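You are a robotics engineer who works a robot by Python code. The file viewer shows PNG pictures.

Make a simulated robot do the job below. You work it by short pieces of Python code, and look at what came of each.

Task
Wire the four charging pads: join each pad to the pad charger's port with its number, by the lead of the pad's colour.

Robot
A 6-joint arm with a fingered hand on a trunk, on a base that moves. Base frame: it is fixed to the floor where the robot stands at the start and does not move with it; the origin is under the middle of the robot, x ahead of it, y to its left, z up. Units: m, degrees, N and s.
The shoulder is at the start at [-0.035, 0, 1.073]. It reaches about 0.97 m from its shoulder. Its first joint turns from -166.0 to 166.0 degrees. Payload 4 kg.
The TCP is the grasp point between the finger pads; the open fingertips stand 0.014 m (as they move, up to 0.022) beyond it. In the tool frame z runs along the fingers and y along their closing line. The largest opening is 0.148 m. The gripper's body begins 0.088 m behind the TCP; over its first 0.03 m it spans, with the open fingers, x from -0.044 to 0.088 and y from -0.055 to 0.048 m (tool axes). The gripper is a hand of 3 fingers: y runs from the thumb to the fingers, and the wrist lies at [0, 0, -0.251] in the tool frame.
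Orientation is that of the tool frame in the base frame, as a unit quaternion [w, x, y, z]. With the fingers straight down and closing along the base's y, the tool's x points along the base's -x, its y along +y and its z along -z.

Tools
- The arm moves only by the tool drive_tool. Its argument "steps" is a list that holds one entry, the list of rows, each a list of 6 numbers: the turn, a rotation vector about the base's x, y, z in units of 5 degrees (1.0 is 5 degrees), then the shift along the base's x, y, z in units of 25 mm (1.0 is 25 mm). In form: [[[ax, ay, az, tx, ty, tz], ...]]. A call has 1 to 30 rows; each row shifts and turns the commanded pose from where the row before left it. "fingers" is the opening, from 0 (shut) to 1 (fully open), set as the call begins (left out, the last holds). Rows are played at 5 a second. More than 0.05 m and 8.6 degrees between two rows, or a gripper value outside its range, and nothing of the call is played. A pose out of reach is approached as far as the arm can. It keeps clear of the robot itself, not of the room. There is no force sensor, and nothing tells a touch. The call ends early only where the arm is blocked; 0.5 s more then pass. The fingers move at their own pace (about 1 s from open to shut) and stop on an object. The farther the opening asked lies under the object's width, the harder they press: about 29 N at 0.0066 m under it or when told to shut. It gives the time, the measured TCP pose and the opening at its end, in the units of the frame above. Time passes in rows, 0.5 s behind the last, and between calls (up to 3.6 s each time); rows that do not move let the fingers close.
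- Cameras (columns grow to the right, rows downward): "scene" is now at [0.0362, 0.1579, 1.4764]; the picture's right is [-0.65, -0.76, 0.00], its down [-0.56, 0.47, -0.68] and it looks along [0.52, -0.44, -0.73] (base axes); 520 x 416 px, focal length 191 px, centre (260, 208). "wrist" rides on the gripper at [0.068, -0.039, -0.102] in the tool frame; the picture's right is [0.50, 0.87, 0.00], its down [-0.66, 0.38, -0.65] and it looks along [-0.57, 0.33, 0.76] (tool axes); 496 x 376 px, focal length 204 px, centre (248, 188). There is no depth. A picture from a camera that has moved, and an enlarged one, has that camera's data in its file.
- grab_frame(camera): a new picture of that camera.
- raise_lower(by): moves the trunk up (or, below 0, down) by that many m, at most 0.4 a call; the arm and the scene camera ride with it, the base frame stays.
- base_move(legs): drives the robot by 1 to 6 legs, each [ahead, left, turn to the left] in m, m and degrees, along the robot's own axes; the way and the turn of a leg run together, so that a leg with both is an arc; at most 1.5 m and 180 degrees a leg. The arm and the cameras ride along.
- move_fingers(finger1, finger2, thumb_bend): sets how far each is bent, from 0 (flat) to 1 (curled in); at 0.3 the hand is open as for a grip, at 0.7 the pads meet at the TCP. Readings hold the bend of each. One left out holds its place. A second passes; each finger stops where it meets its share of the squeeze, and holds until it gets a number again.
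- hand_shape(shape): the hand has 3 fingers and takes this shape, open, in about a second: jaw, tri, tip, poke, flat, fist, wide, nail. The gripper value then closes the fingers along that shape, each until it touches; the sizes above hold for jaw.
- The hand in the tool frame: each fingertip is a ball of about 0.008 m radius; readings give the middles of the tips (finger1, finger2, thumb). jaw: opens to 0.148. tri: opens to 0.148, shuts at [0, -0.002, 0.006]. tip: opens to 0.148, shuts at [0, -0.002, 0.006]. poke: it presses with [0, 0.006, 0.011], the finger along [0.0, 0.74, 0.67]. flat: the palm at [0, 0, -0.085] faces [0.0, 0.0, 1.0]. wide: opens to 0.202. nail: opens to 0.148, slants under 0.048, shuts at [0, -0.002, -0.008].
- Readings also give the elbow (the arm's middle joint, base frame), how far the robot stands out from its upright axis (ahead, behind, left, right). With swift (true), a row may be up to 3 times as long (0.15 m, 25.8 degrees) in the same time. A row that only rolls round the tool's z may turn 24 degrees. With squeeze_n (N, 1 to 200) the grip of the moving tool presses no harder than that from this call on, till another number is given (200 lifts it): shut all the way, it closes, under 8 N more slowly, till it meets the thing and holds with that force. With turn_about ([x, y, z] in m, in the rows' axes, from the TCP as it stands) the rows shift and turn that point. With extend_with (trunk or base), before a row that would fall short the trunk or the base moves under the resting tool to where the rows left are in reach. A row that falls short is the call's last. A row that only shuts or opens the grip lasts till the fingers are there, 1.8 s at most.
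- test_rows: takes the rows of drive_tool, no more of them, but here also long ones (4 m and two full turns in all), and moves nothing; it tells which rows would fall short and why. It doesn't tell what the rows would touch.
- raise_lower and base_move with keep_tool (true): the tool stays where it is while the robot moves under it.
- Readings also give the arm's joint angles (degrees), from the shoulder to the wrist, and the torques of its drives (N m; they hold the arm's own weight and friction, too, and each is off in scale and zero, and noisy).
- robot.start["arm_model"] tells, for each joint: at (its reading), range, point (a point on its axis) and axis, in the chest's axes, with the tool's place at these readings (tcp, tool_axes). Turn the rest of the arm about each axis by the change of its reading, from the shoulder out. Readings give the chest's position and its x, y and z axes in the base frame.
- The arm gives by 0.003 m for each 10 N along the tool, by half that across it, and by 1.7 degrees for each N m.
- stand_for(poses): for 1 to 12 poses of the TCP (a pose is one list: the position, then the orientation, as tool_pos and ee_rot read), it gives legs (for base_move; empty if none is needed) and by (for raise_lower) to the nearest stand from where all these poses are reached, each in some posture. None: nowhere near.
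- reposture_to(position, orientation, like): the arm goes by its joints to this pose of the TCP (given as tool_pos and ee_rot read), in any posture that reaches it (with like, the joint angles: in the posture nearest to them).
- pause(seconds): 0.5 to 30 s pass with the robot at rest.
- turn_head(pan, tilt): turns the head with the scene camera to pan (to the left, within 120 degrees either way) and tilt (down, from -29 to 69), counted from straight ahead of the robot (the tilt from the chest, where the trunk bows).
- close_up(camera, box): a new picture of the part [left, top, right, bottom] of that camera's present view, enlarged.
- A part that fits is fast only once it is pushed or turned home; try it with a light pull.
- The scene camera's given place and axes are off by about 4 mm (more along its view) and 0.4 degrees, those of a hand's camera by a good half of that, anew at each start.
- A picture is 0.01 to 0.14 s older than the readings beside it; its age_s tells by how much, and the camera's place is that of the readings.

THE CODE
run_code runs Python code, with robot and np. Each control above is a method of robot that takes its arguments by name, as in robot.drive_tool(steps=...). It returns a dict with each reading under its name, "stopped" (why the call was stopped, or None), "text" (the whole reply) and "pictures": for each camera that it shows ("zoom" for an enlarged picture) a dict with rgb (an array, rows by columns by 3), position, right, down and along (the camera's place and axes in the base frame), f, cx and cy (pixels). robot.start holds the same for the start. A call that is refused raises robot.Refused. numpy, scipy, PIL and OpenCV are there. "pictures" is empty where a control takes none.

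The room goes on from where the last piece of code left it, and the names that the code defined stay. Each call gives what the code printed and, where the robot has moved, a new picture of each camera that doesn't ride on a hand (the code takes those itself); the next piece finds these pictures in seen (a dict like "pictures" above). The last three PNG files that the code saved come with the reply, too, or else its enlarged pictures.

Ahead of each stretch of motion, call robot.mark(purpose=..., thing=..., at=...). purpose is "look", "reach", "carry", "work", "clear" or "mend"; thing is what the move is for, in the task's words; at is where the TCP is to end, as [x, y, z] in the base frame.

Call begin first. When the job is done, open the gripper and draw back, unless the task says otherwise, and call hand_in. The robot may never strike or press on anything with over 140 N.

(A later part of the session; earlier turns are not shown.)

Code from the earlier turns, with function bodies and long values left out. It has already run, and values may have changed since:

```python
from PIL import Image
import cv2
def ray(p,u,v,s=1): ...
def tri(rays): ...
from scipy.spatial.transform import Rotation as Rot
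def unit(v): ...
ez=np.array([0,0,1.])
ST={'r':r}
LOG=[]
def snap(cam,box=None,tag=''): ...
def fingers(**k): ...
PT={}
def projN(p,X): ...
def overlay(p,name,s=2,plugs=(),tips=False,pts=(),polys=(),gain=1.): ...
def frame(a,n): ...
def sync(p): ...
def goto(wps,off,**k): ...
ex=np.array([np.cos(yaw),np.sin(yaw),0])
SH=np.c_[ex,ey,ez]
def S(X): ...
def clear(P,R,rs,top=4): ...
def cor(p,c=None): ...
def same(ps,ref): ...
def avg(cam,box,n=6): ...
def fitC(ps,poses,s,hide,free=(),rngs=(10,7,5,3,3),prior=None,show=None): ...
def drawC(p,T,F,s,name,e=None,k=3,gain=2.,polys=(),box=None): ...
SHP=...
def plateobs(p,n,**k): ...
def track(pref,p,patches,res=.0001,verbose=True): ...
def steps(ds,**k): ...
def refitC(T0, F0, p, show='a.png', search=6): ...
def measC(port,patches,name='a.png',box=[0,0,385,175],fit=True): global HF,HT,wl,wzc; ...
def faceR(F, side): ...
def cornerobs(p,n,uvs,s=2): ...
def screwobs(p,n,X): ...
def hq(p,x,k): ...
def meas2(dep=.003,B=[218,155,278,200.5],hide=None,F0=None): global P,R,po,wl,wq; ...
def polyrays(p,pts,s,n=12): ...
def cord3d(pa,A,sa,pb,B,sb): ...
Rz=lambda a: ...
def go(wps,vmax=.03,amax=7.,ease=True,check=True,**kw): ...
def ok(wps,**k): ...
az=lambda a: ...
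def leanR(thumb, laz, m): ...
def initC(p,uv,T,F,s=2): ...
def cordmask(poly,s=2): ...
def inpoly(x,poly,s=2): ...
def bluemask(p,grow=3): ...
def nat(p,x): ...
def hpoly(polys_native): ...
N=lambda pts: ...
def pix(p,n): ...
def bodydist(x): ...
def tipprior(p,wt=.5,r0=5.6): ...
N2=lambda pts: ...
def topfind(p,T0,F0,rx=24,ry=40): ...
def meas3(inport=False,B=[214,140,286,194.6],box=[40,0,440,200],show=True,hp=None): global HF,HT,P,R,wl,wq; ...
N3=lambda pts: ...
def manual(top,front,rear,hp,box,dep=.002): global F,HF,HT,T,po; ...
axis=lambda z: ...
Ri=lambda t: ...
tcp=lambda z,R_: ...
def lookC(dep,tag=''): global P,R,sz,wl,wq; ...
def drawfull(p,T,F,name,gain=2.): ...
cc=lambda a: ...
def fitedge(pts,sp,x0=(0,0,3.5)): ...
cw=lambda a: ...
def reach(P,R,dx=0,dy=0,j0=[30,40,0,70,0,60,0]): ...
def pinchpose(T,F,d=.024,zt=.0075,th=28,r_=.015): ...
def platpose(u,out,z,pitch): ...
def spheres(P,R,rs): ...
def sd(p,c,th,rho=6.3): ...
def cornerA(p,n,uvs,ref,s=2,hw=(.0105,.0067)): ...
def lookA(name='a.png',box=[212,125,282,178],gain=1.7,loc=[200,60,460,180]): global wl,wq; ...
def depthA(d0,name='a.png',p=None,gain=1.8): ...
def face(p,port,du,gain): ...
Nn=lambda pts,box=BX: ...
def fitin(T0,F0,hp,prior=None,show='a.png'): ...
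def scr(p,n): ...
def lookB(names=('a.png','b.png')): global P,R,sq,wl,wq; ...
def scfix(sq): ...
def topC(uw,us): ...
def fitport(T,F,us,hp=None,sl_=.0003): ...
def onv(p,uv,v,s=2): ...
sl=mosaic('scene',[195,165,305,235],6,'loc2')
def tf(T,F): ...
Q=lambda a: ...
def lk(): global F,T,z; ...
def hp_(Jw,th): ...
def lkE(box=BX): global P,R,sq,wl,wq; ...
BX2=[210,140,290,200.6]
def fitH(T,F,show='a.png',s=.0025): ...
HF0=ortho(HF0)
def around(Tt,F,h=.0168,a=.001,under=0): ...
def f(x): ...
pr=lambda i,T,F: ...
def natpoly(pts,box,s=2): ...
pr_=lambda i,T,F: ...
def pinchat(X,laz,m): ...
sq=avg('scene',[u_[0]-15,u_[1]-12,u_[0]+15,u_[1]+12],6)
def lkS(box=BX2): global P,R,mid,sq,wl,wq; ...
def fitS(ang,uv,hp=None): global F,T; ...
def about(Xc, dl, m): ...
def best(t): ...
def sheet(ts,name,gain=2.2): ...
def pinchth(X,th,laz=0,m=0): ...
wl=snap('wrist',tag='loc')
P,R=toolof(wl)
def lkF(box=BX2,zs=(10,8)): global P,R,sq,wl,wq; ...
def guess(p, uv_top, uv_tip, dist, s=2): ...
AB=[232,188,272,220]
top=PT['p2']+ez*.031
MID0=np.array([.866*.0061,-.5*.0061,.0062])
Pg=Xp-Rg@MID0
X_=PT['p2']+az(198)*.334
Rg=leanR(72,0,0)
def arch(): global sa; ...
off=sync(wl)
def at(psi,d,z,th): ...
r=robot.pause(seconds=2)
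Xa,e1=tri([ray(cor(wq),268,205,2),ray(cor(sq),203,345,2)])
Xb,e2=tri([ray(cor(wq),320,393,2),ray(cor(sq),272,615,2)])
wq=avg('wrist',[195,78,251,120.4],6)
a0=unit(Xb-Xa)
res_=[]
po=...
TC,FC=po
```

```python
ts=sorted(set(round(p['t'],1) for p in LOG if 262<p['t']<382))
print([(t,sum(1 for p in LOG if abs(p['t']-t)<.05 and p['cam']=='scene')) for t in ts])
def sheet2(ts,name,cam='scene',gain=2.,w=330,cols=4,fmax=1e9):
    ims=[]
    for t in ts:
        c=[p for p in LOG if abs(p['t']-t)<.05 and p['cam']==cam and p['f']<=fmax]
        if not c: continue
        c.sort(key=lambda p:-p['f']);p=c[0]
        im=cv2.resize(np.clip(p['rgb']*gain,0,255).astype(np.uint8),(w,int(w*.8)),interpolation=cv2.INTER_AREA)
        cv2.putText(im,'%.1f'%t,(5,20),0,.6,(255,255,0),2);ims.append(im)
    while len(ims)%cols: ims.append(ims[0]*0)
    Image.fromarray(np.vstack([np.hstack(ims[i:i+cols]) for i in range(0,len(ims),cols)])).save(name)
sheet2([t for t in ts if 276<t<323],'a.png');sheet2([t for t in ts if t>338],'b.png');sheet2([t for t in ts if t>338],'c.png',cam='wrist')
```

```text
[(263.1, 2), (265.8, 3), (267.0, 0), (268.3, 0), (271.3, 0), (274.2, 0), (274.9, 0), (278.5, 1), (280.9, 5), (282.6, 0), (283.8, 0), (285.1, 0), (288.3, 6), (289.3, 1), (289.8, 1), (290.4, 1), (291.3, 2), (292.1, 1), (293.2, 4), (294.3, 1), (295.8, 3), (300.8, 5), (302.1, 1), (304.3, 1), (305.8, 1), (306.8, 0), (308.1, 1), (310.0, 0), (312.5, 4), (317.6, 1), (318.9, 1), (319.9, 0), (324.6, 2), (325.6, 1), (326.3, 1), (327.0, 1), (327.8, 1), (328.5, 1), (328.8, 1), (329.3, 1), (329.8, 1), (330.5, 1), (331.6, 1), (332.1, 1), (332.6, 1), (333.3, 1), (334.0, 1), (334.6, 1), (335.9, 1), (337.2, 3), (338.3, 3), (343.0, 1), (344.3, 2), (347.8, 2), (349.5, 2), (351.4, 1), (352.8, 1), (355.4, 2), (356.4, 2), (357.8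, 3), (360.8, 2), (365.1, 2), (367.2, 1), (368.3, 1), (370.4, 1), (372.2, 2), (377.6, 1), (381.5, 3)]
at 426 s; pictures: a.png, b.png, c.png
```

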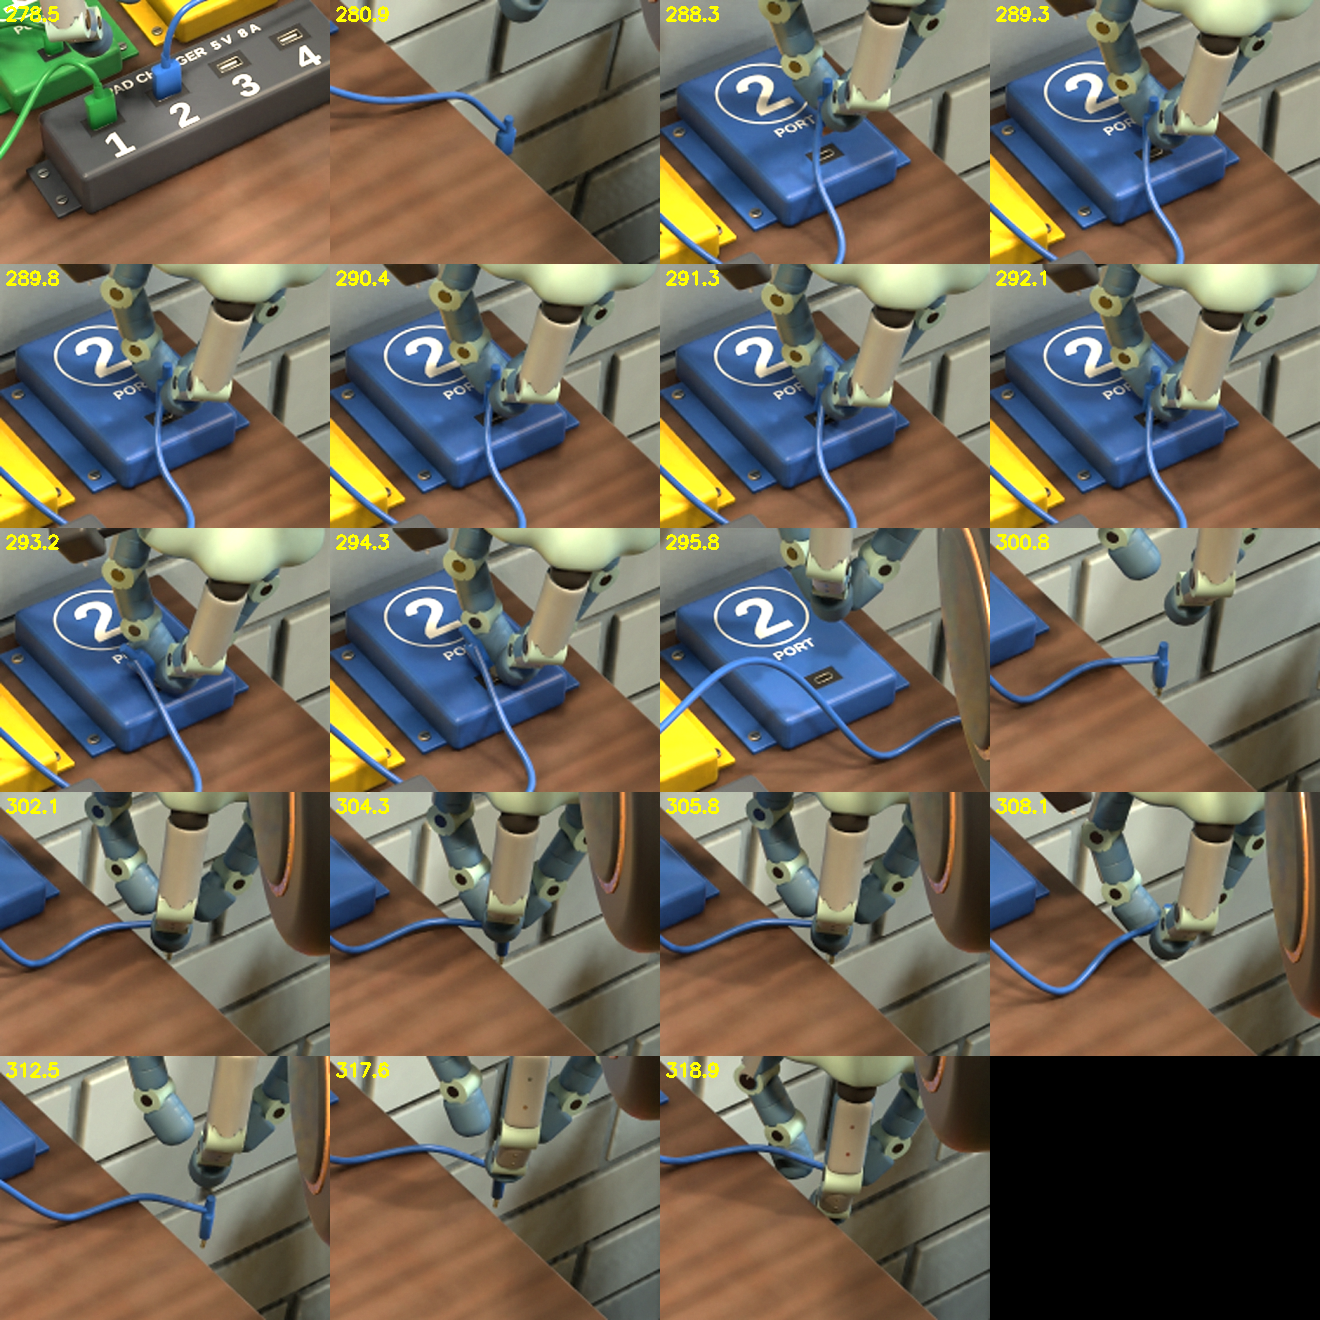

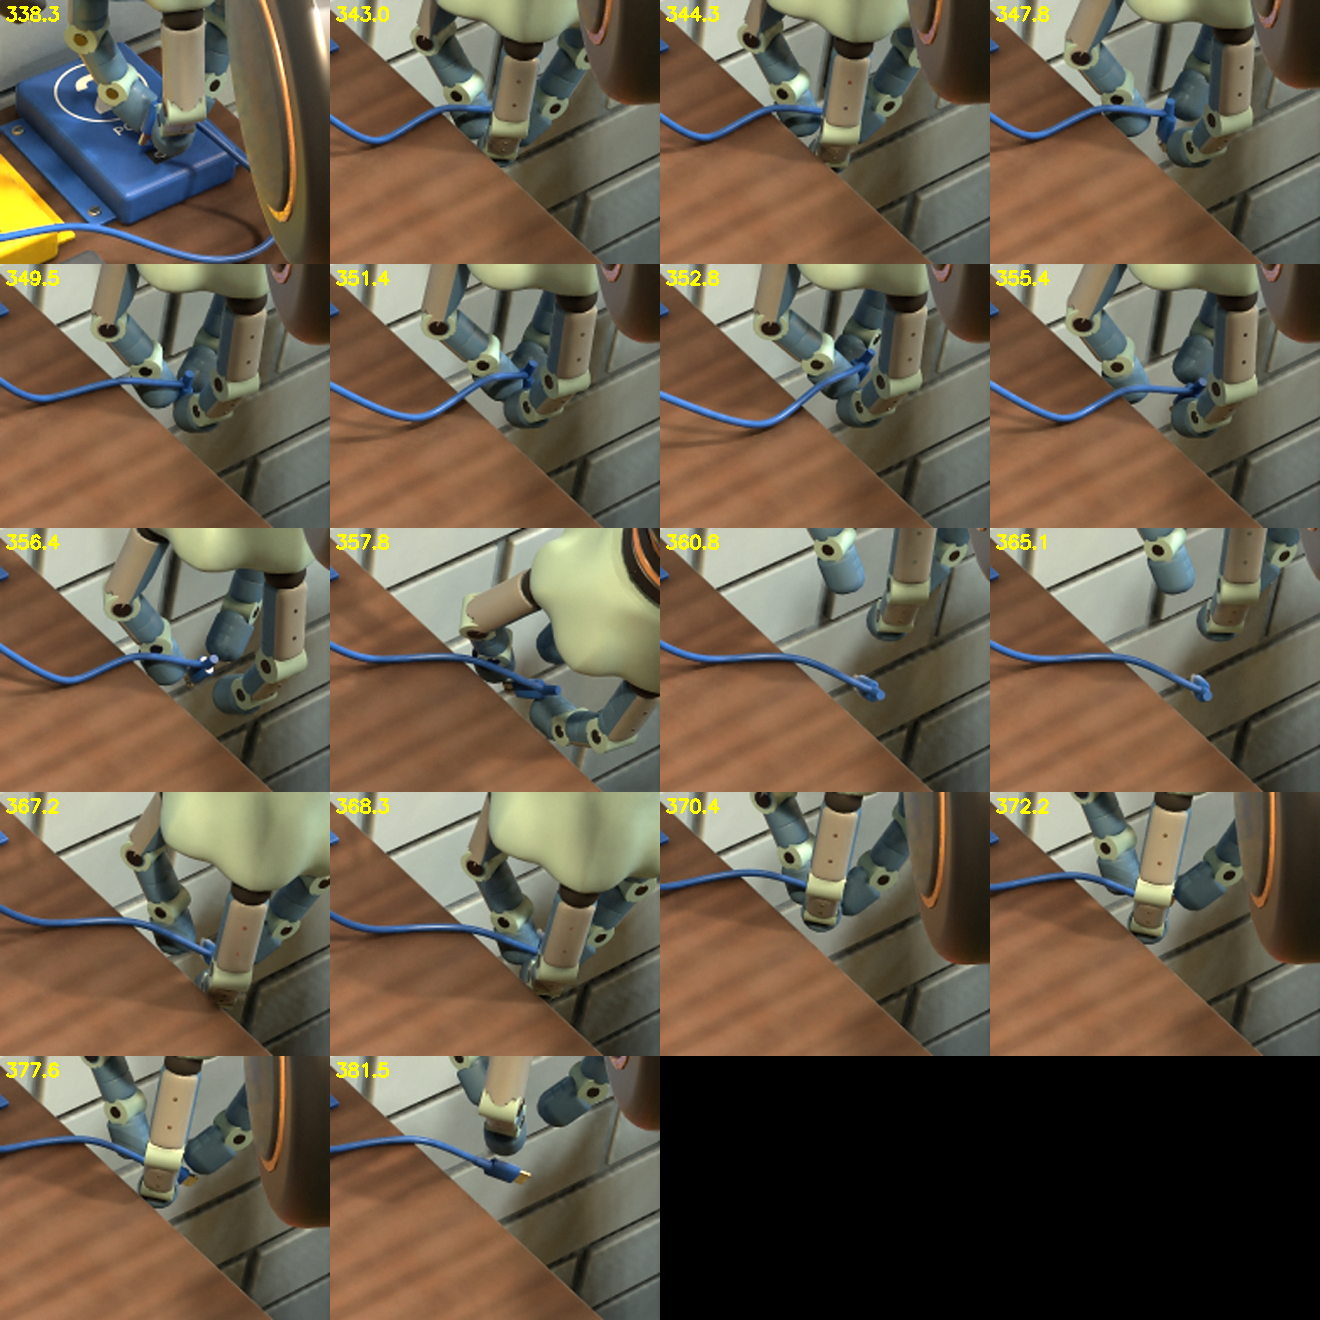

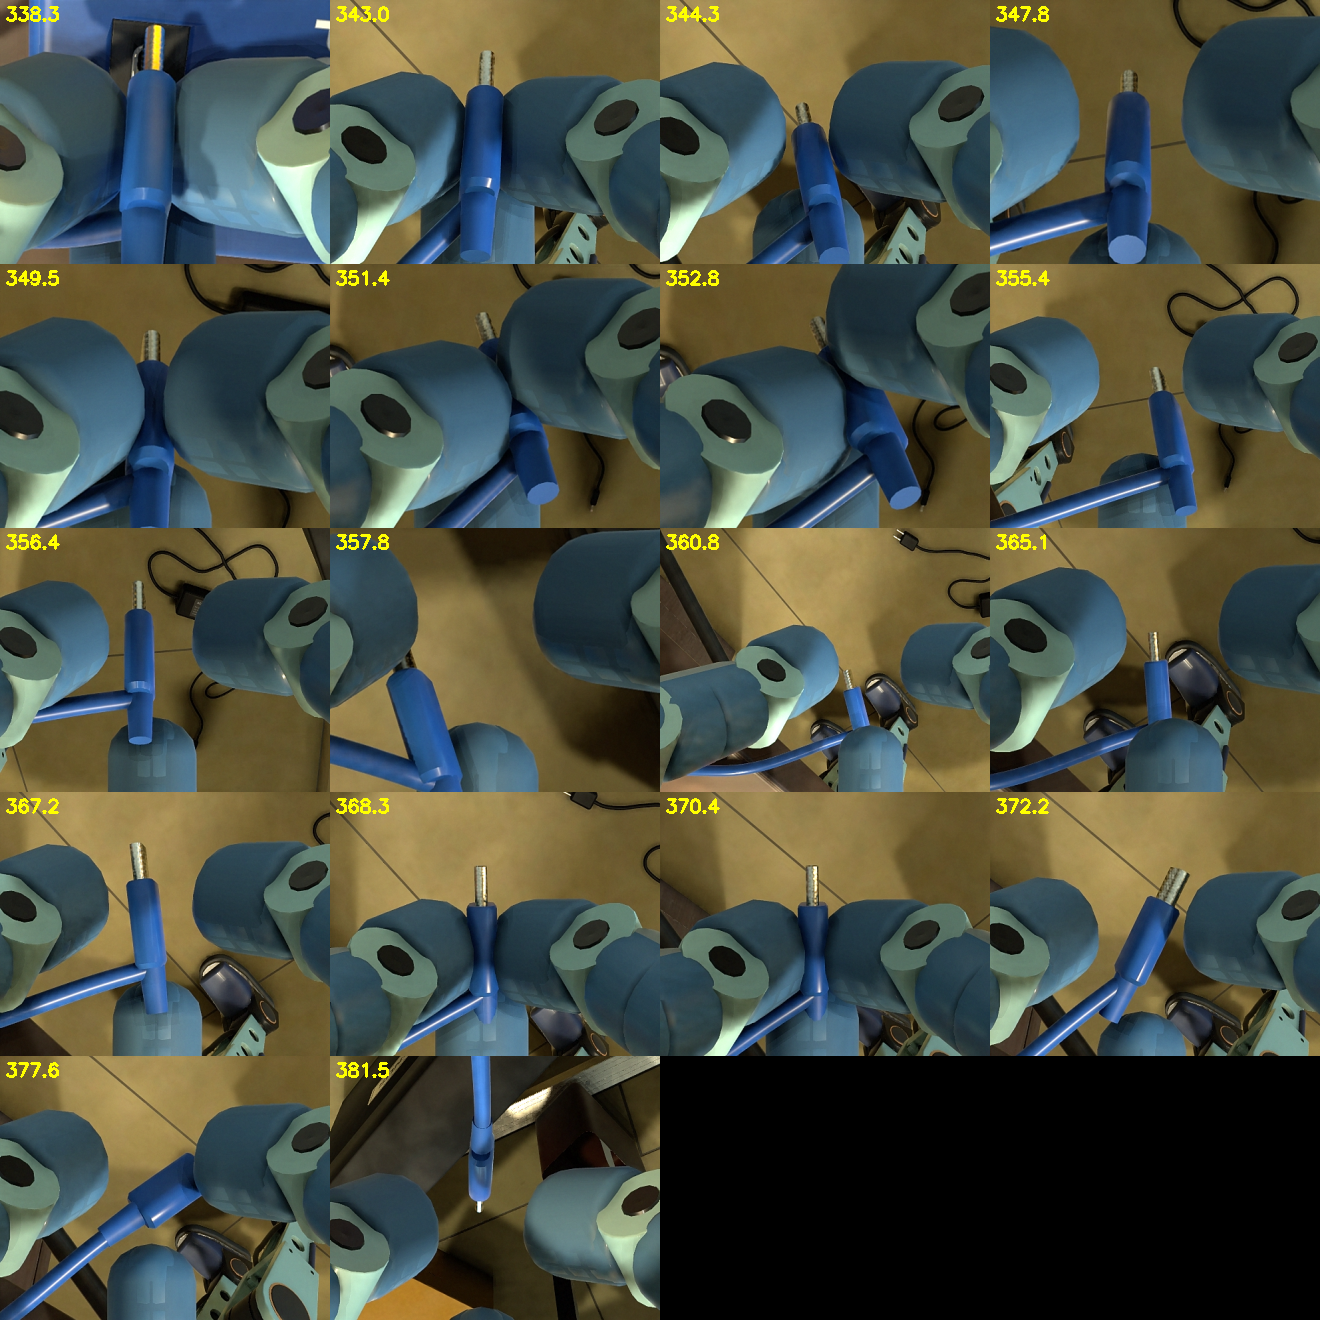

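```python
r=robot.pause(seconds=6);ST['r']=r
for i in range(2): snap('wrist');LOG.pop()
wq=avg('wrist',[190,70,256,120],6);wl=snap('wrist',tag='loc');same([wq],wl)
(po,),_=fitC([wq],[(TC,FC)],SHP,lambda p,x,k:np.zeros(len(x),bool),rngs=(20,14,10,7,5,3),show=['a.png']);print(S(po[0]),(SH.T@po[1]).round(2).tolist())
s1=avg('scene',[235,185,335,265],4);same([s1],sl);overlay(s1,'b.png',2,gain=1.8)
```

```text
med res 0.21 n 366 {}
[ 0.3856 -0.2389  0.7622] [[-0.44, 0.45, -0.77], [0.53, 0.83, 0.18], [0.72, -0.33, -0.61]]
at 432 s; pictures: scene, a.png, b.png
```

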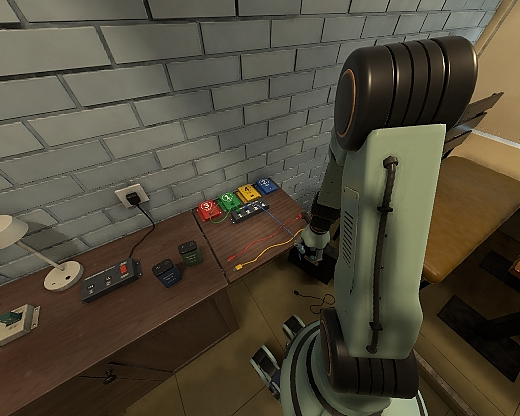

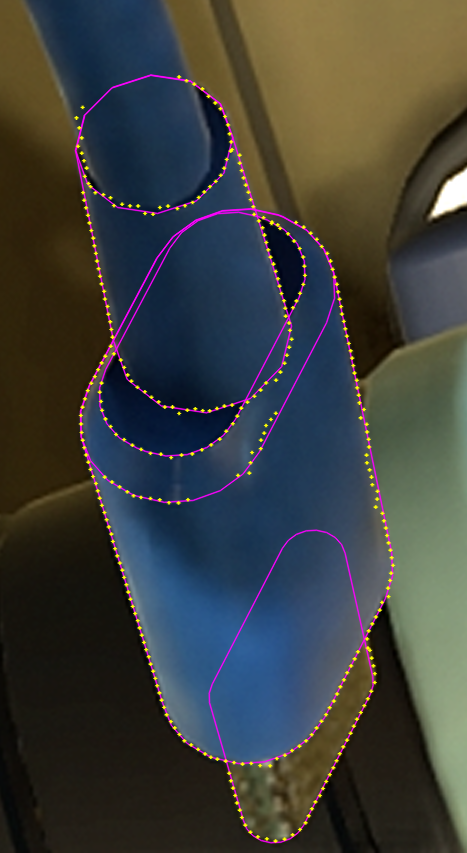

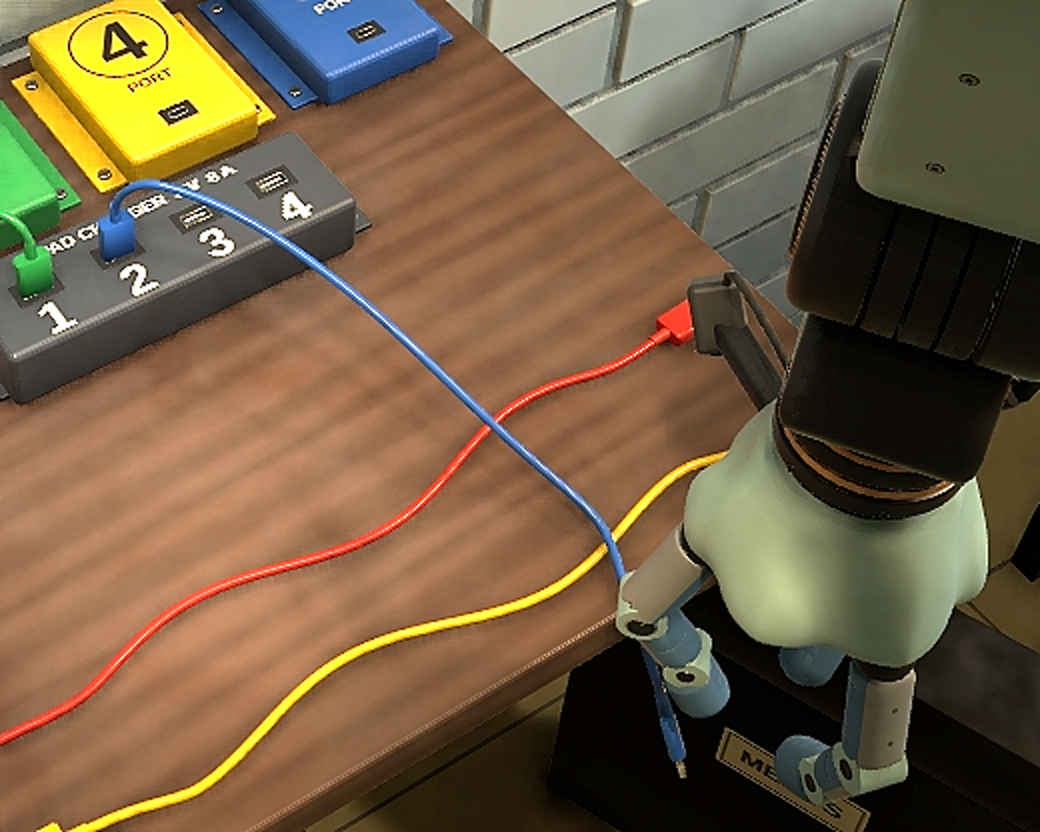

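```python
def sheet3(ts,name,cam='wrist',gain=2.,w=496,cols=3):
    ims=[]
    for t in ts:
        c=[p for p in LOG if abs(p['t']-t)<.05 and p['cam']==cam]
        c.sort(key=lambda p:-p['f'])
        for p in ([c[0],c[-1]] if len(c)>1 else c):
            im=cv2.resize(np.clip(p['rgb']*gain,0,255).astype(np.uint8),(w,376),interpolation=cv2.INTER_AREA)
            th=np.degrees(np.arctan2(*S(-p['R'][:,1])[[1,0]]))%360
            cv2.putText(im,'%.1f th%.0f lean%.0f'%(t,th,np.degrees(np.arccos(-p['R'][2,2]))),(5,20),0,.6,(255,255,0),2);ims.append(im)
    while len(ims)%cols: ims.append(ims[0]*0)
    Image.fromarray(np.vstack([np.hstack(ims[i:i+cols]) for i in range(0,len(ims),cols)])).save(name)
sheet3([280.9,282.6,300.8,312.5,317.6],'a.png');sheet3([365.1,368.3,370.4,372.2,377.6],'b.png')
ts=sorted(set(round(p['t'],1) for p in LOG if 44<p['t']<76));print(ts)
sheet2(ts,'c.png',cam='scene')
```

```text
[45.0, 46.9, 48.4, 51.8, 53.9, 57.1, 59.2, 60.3, 61.8, 63.0, 65.7, 71.3, 72.4, 74.8]
at 432 s; pictures: a.png, b.png, c.png
```

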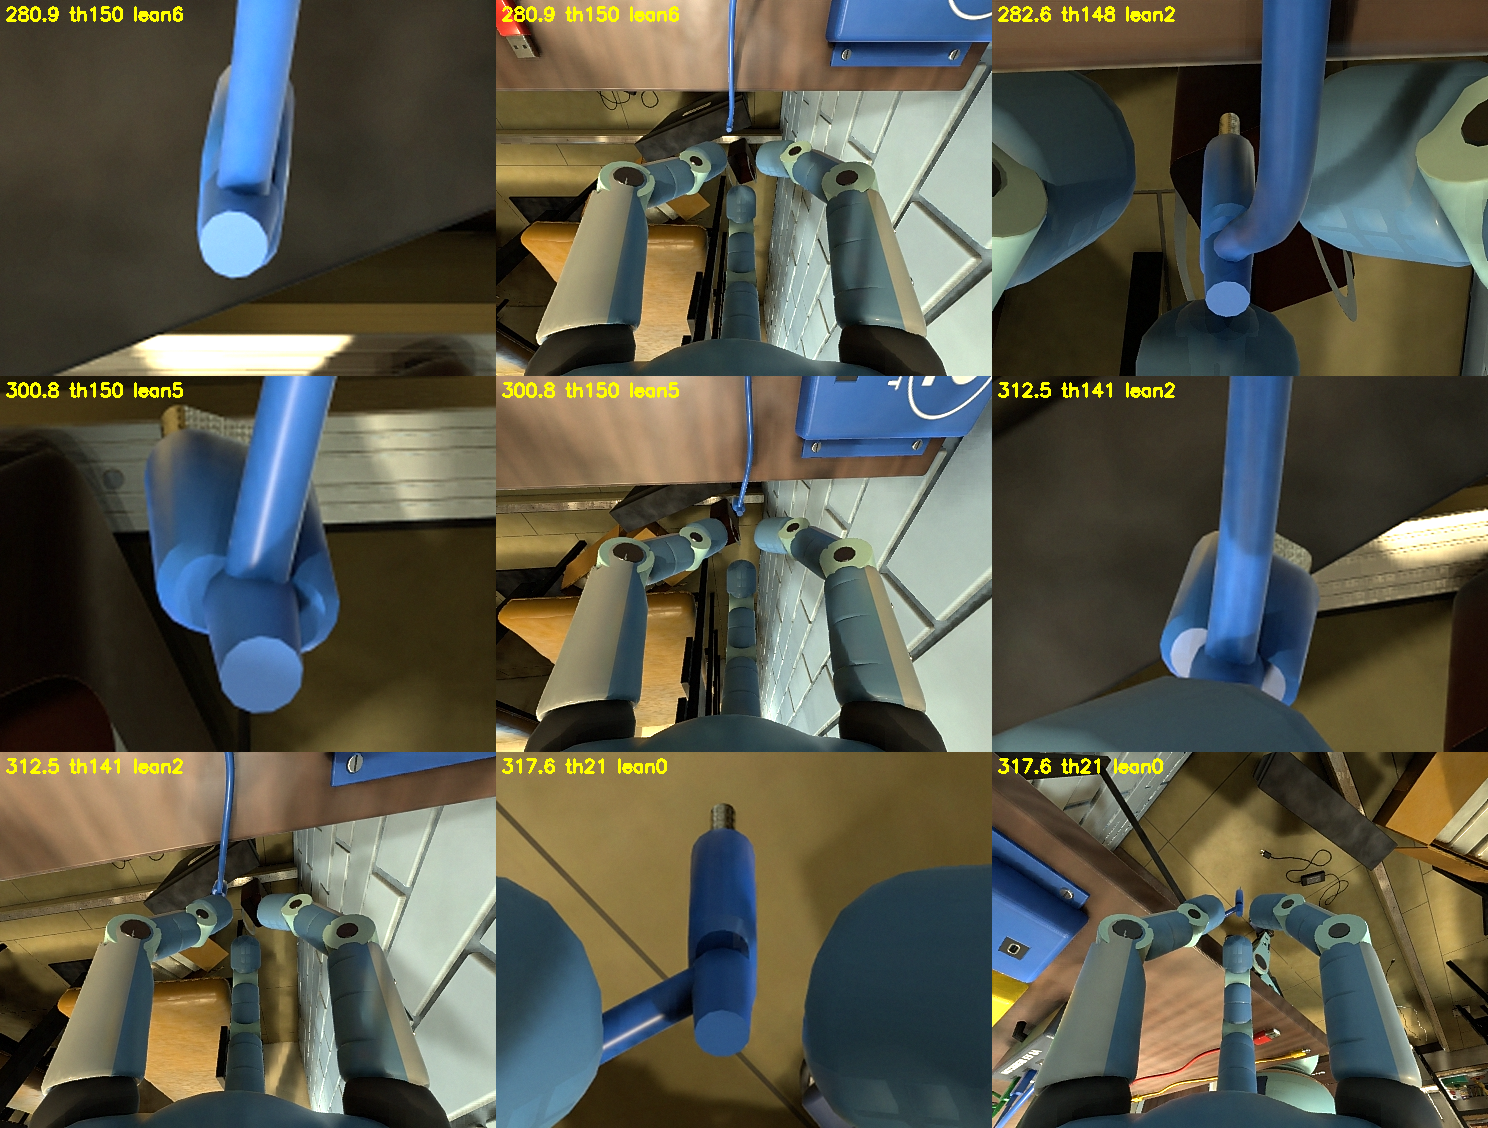

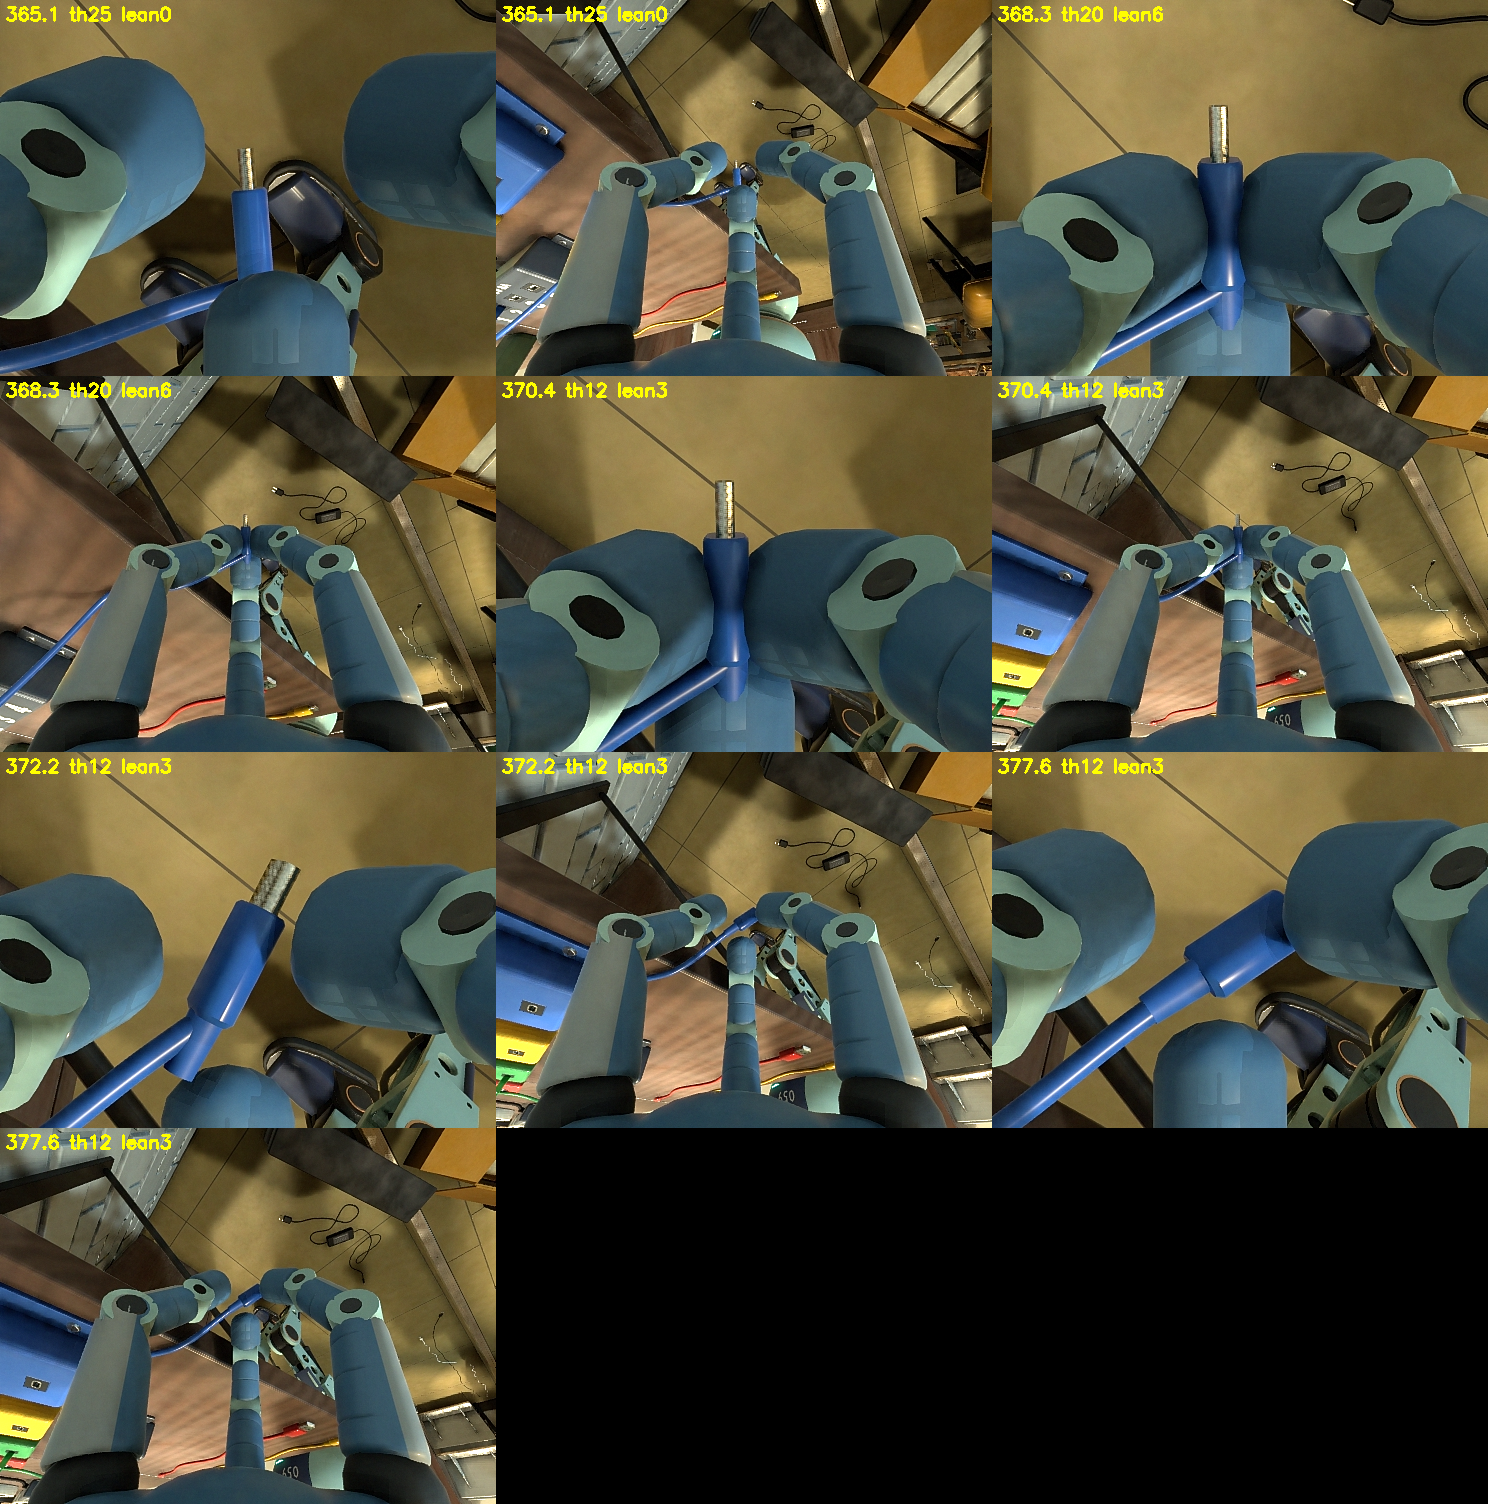

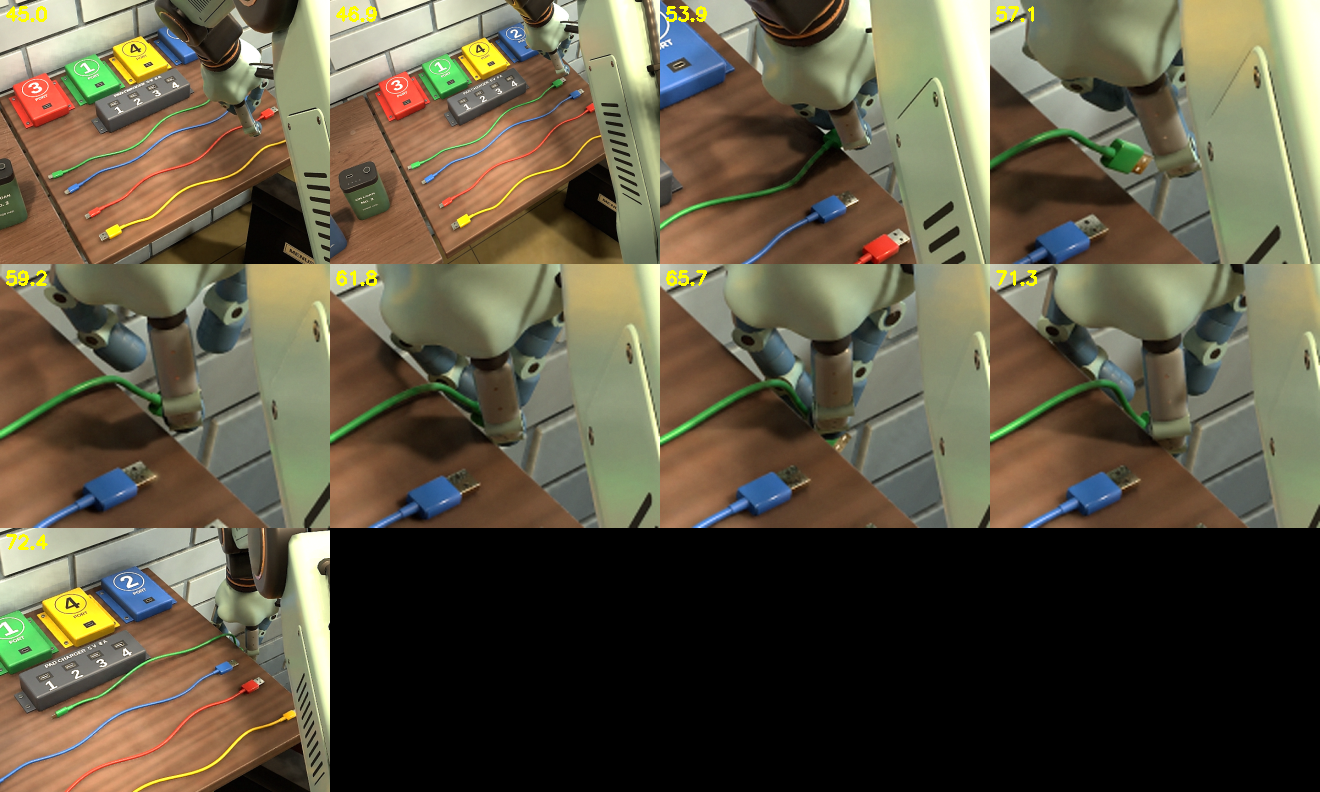

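```python
TC,FC=po
TCt=TC+unit(TC-cor(wq)['position'])*.0015
def flatpose(T_,F_,L,alpha,eps=0,lat=0):
    # pinch on the flats L from the tip; the hand's axis lies alpha from the plug's axis, rolled eps off its wide plane
    a_=F_[:,2];w_=F_[:,0]*np.sign(F_[2,0]);w2=Rot.from_rotvec(a_*np.radians(eps)).as_matrix()@w_
    al=np.radians(alpha);z_=np.cos(al)*a_-np.sin(al)*w2;c_=-(np.sin(al)*a_+np.cos(al)*w2)
    B=np.c_[c_,np.cross(z_,c_),z_];Rg=B@HF0.T
    return T_-a_*L-w_*lat-Rg@MID0,Rg
for eps in (0,-8,8,-16,16):
  for al in (48,54,60,66):
    Pg,Rg=flatpose(TCt,FC,.0195,al,eps);zz=-S(Rg[:,2])
    print(eps,al,'lean',np.degrees(np.arccos(zz[2])).round(),'az',np.degrees(np.arctan2(zz[1],zz[0])).round(),clear(Pg,Rg,[.017,.023,.017],1),reach(Pg,Rg,j0=ST['r']['joint angles']))
```

```text
0 48 lean 20.0 az 56.0 [(np.float64(-8.2), 'mj2', 'shelf')] ([24.0, 28.0, 0.0, 132.0, -41.0, 22.0, 172.0], np.float64(0.012))
0 54 lean 20.0 az 73.0 [(np.float64(-6.7), 'mj2', 'shelf')] ([23.0, 27.0, 0.0, 137.0, 113.0, -18.0, 20.0], np.float64(0.0))
0 60 lean 22.0 az 89.0 [(np.float64(-4.2), 'mj2', 'shelf')] ([22.0, 27.0, 0.0, 142.0, 81.0, -18.0, 52.0], np.float64(0.0))
0 66 lean 25.0 az 102.0 [(np.float64(-0.6), 'mj2', 'shelf')] ([21.0, 28.0, 0.0, 146.0, 56.0, -23.0, 78.0], np.float64(0.0))
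-8 48 lean 14.0 az 52.0 [(np.float64(-3.1), 'mj2', 'shelf')] ([28.0, 27.0, 0.0, 134.0, -30.0, 17.0, 153.0], np.float64(0.0))
-8 54 lean 14.0 az 78.0 [(np.float64(-0.5), 'mj2', 'shelf')] ([28.0, 26.0, 0.0, 138.0, 120.0, -10.0, 2.0], np.float64(0.0))
-8 60 lean 16.0 az 100.0 [(np.float64(3.0), 'mj2', 'shelf')] ([28.0, 25.0, 0.0, 143.0, 63.0, -10.0, 60.0], np.float64(0.0))
-8 66 lean 20.0 az 115.0 [(np.float64(6.8), 'mj2', 'shelf')] ([27.0, 26.0, 0.0, 147.0, 33.0, -18.0, 90.0], np.float64(0.005))
8 48 lean 26.0 az 56.0 [(np.float64(-13.5), 'mj2', 'shelf')] ([20.0, 30.0, 0.0, 131.0, 132.0, -28.0, 9.0], np.float64(0.0))
8 54 lean 26.0 az 70.0 [(np.float64(-12.2), 'mj2', 'shelf')] ([18.0, 29.0, 0.0, 136.0, 113.0, -25.0, 28.0], np.float64(0.0))
8 60 lean 28.0 az 82.0 [(np.float64(-11.4), 'mj2', 'shelf')] ([17.0, 29.0, 0.0, 140.0, 92.0, -25.0, 50.0], np.float64(0.0))
8 66 lean 31.0 az 93.0 [(np.float64(-7.9), 'mj2', 'shelf')] ([15.0, 30.0, 0.0, 144.0, 73.0, -29.0, 70.0], np.float64(0.0))
-16 48 lean 8.0 az 40.0 [(np.float64(0.4), 'l2', 'shelf')] ([33.0, 27.0, 0.0, 134.0, -9.0, 15.0, 123.0], np.float64(0.0))
-16 54 lean 7.0 az 85.0 [(np.float64(4.0), 'l2', 'shelf')] ([33.0, 25.0, 0.0, 138.0, -16.0, 6.0, 129.0], np.float64(0.0))
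-16 60 lean 10.0 az 119.0 [(np.float64(7.7), 'l2', 'shelf')] ([34.0, 25.0, 0.0, 143.0, 9.0, -5.0, 104.0], np.float64(0.0))
-16 66 lean 15.0 az 135.0 [(np.float64(11.4), 'l2', 'shelf')] ([34.0, 25.0, 0.0, 147.0, -1.0, -15.0, 113.0], np.float64(0.004))
16 48 lean 31.0 az 56.0 [(np.float64(-18.7), 'mj2', 'shelf')] ([17.0, 33.0, 0.0, 129.0, 130.0, -34.0, 18.0], np.float64(0.0))
16 54 lean 33.0 az 67.0 [(np.float64(-17.7), 'mj2', 'shelf')] ([15.0, 32.0, 0.0, 133.0, 116.0, -32.0, 33.0], np.float64(0.0))
16 60 lean 35.0 az 77.0 [(np.float64(-17.2), 'mj2', 'shelf')] ([13.0, 32.0, 0.0, 137.0, 101.0, -33.0, 50.0], np.float64(0.0))
16 66 lean 37.0 az 86.0 [(np.float64(-13.0), 'mj2', 'shelf')] ([10.0, 33.0, 0.0, 140.0, 87.0, -36.0, 66.0], np.float64(0.0))
at 432 s; pictures: none, as the robot has not moved
```

```python
Xp=TCt-FC[:,2]*.0200;Rg=leanR(47,0,0);Pg=Xp-Rg@MID0
print(S(Xp),clear(Pg,Rg,[.019,.058,.019],2))
off=sync(wl)
robot.mark(purpose='mend',thing='blue lead, small plug',at=Pg.tolist())
fingers(finger1=.64,thumb_bend=.64,finger2=.43)
goto([(Pg+ez*.03-ex*.006,Rg),(Pg+ez*.012-ex*.002,Rg),(Pg,Rg)],off,vmax=.014,squeeze_n=6)
lkF(BX2,(15,12));drawC(wq,TC,FC,SHP,'c.png',gain=2.5)
```

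```text
[ 0.4006 -0.2422  0.773 ] [(np.float64(6.9), 'l2', 'shelf'), (np.float64(9.1), 'dj2', 'shelf')]
None t 433.2 pos [0.3317, -0.2995, 0.8312] bend [0.64, 0.55, 0.64] tips [[0.0167, 0.0107, 0.006], [-0.0311, 0.0173, 0.0076], [-0.0001, -0.0184, 0.006]]
rows 5 t 434.7 pos [ 0.3575 -0.2915  0.7783] err mm [-0.2 -2.  -1.4] deg [-0.02  0.39 -0.02] j [38.2, 25.9, 0.0, 135.9, 28.1, 12.3, 75.4] tq [2.24, -14.36, 0.28, -2.21, 0.08, -0.21, -0.02] bend [0.64, 0.45, 0.64] tips [[0.0167, 0.0107, 0.006], [-0.0458, 0.0271, 0.0061], [-0.0001, -0.0184, 0.006]]
tcp [ 0.3929 -0.2416  0.7781]
at 435 s; pictures: scene, a.png, b.png, c.png
```

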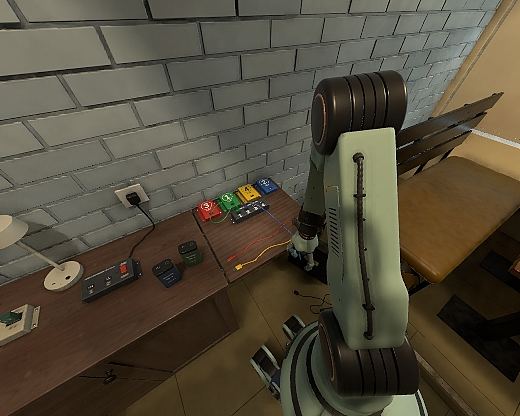

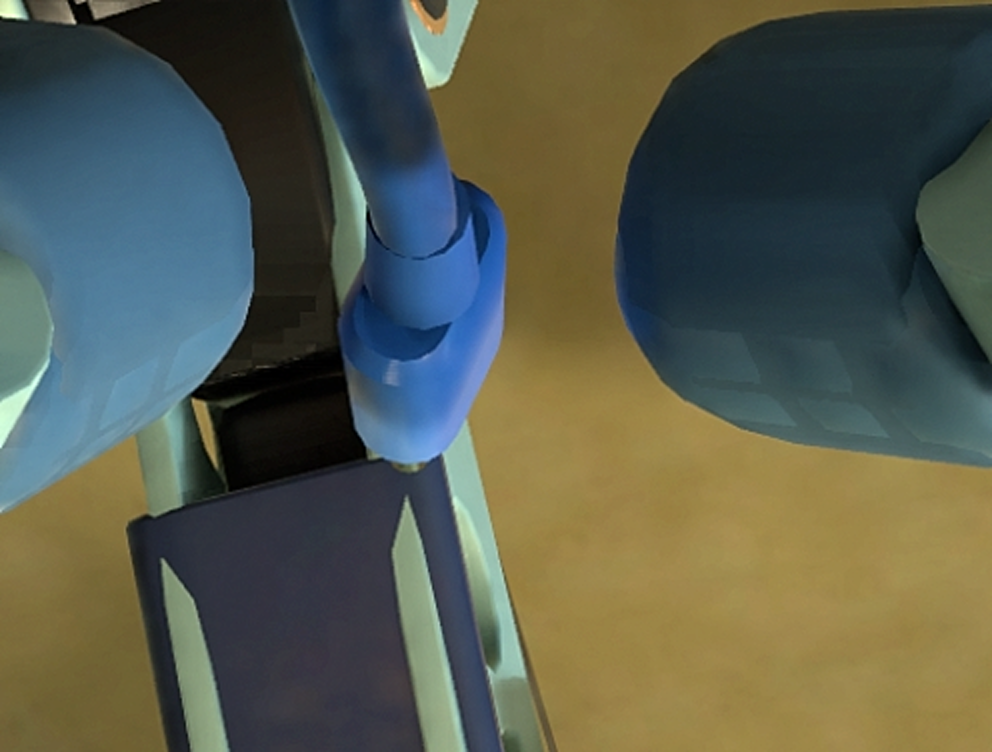

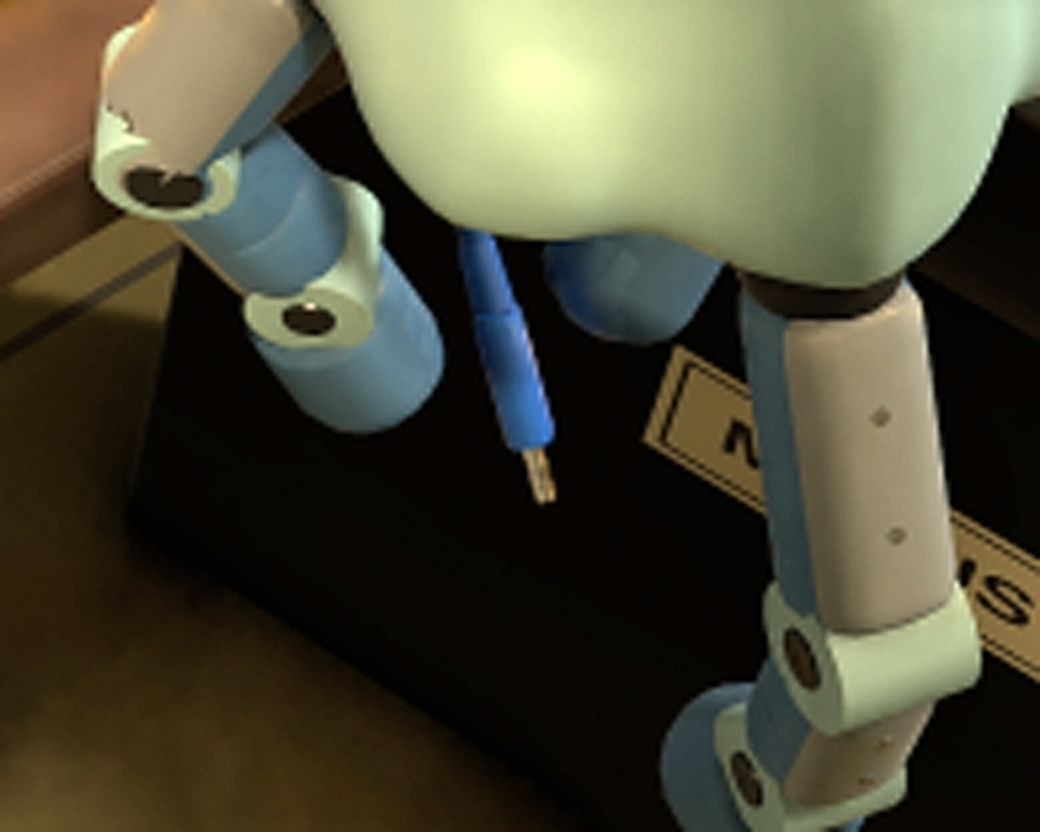

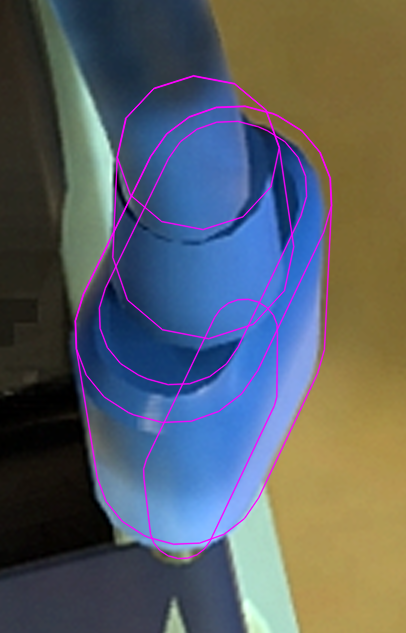

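```python
nohide=lambda p,x,k:np.zeros(len(x),bool)
(po,),_=fitC([wq],[(TC,FC)],SHP,nohide,rngs=(12,8,5,3),show=['a.png']);T,F=po
mid=P+R@MID0
print('raw',(F.T@(mid-T)*1000).round(1),(R.T@F).round(2).tolist())
X_,e_=tri([ray(cor(wq),*projN(cor(wq),T)),ray(cor(sq),544,502,2)]);print('tri',(F.T@(mid-X_)*1000).round(1),e_)
overlay(sq,'b.png',2,gain=2.2,pts=[P+R@t for t in wl['tips']]+[T,X_])
```

```text
med res 0.25 n 287 {}
raw [ -0.9  -0.8 -19. ] [[-0.69, -0.22, -0.68], [-0.09, -0.91, 0.39], [-0.71, 0.34, 0.62]]
tri [ -0.9  -0.6 -19.1] [0.0002974765160916372, 0.00029747651609164937]
at 435 s; pictures: a.png, b.png
```

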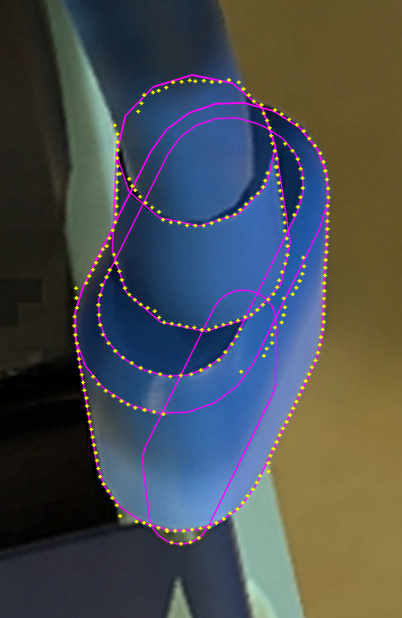

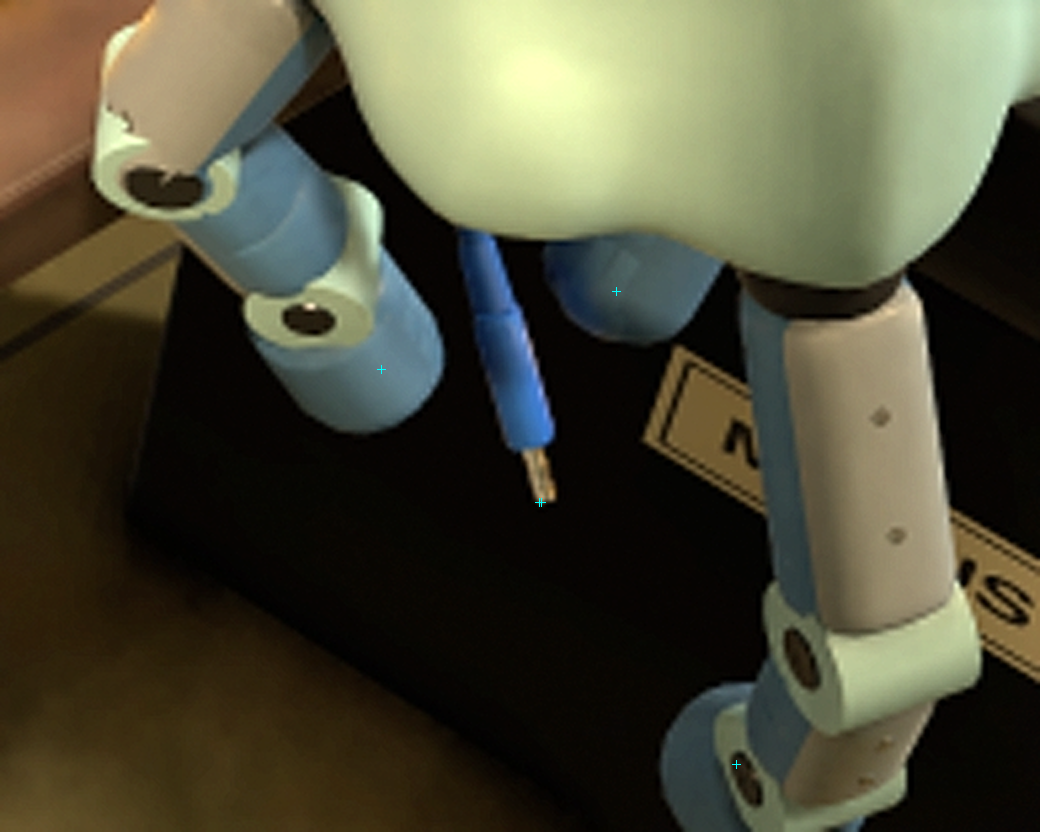

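```python
fingers(finger1=.697,thumb_bend=.695)
r=robot.pause(seconds=.8);ST['r']=r;print(r['fingertips'])
lkF(BX2,(15,12))
```

```text
None t 436.0 pos [0.3575, -0.2913, 0.7785] bend [0.67, 0.43, 0.69] tips [[0.0116, 0.0071, 0.0059], [-0.0506, 0.0283, 0.0055], [-0.0008, -0.0109, 0.0059]]
[[0.011, 0.0057, 0.0068], [-0.0506, 0.0283, 0.0055], [-0.0008, -0.0109, 0.0059]]
tcp [ 0.3928 -0.2415  0.7783]
at 437 s; pictures: scene, a.png, b.png, c.png
```

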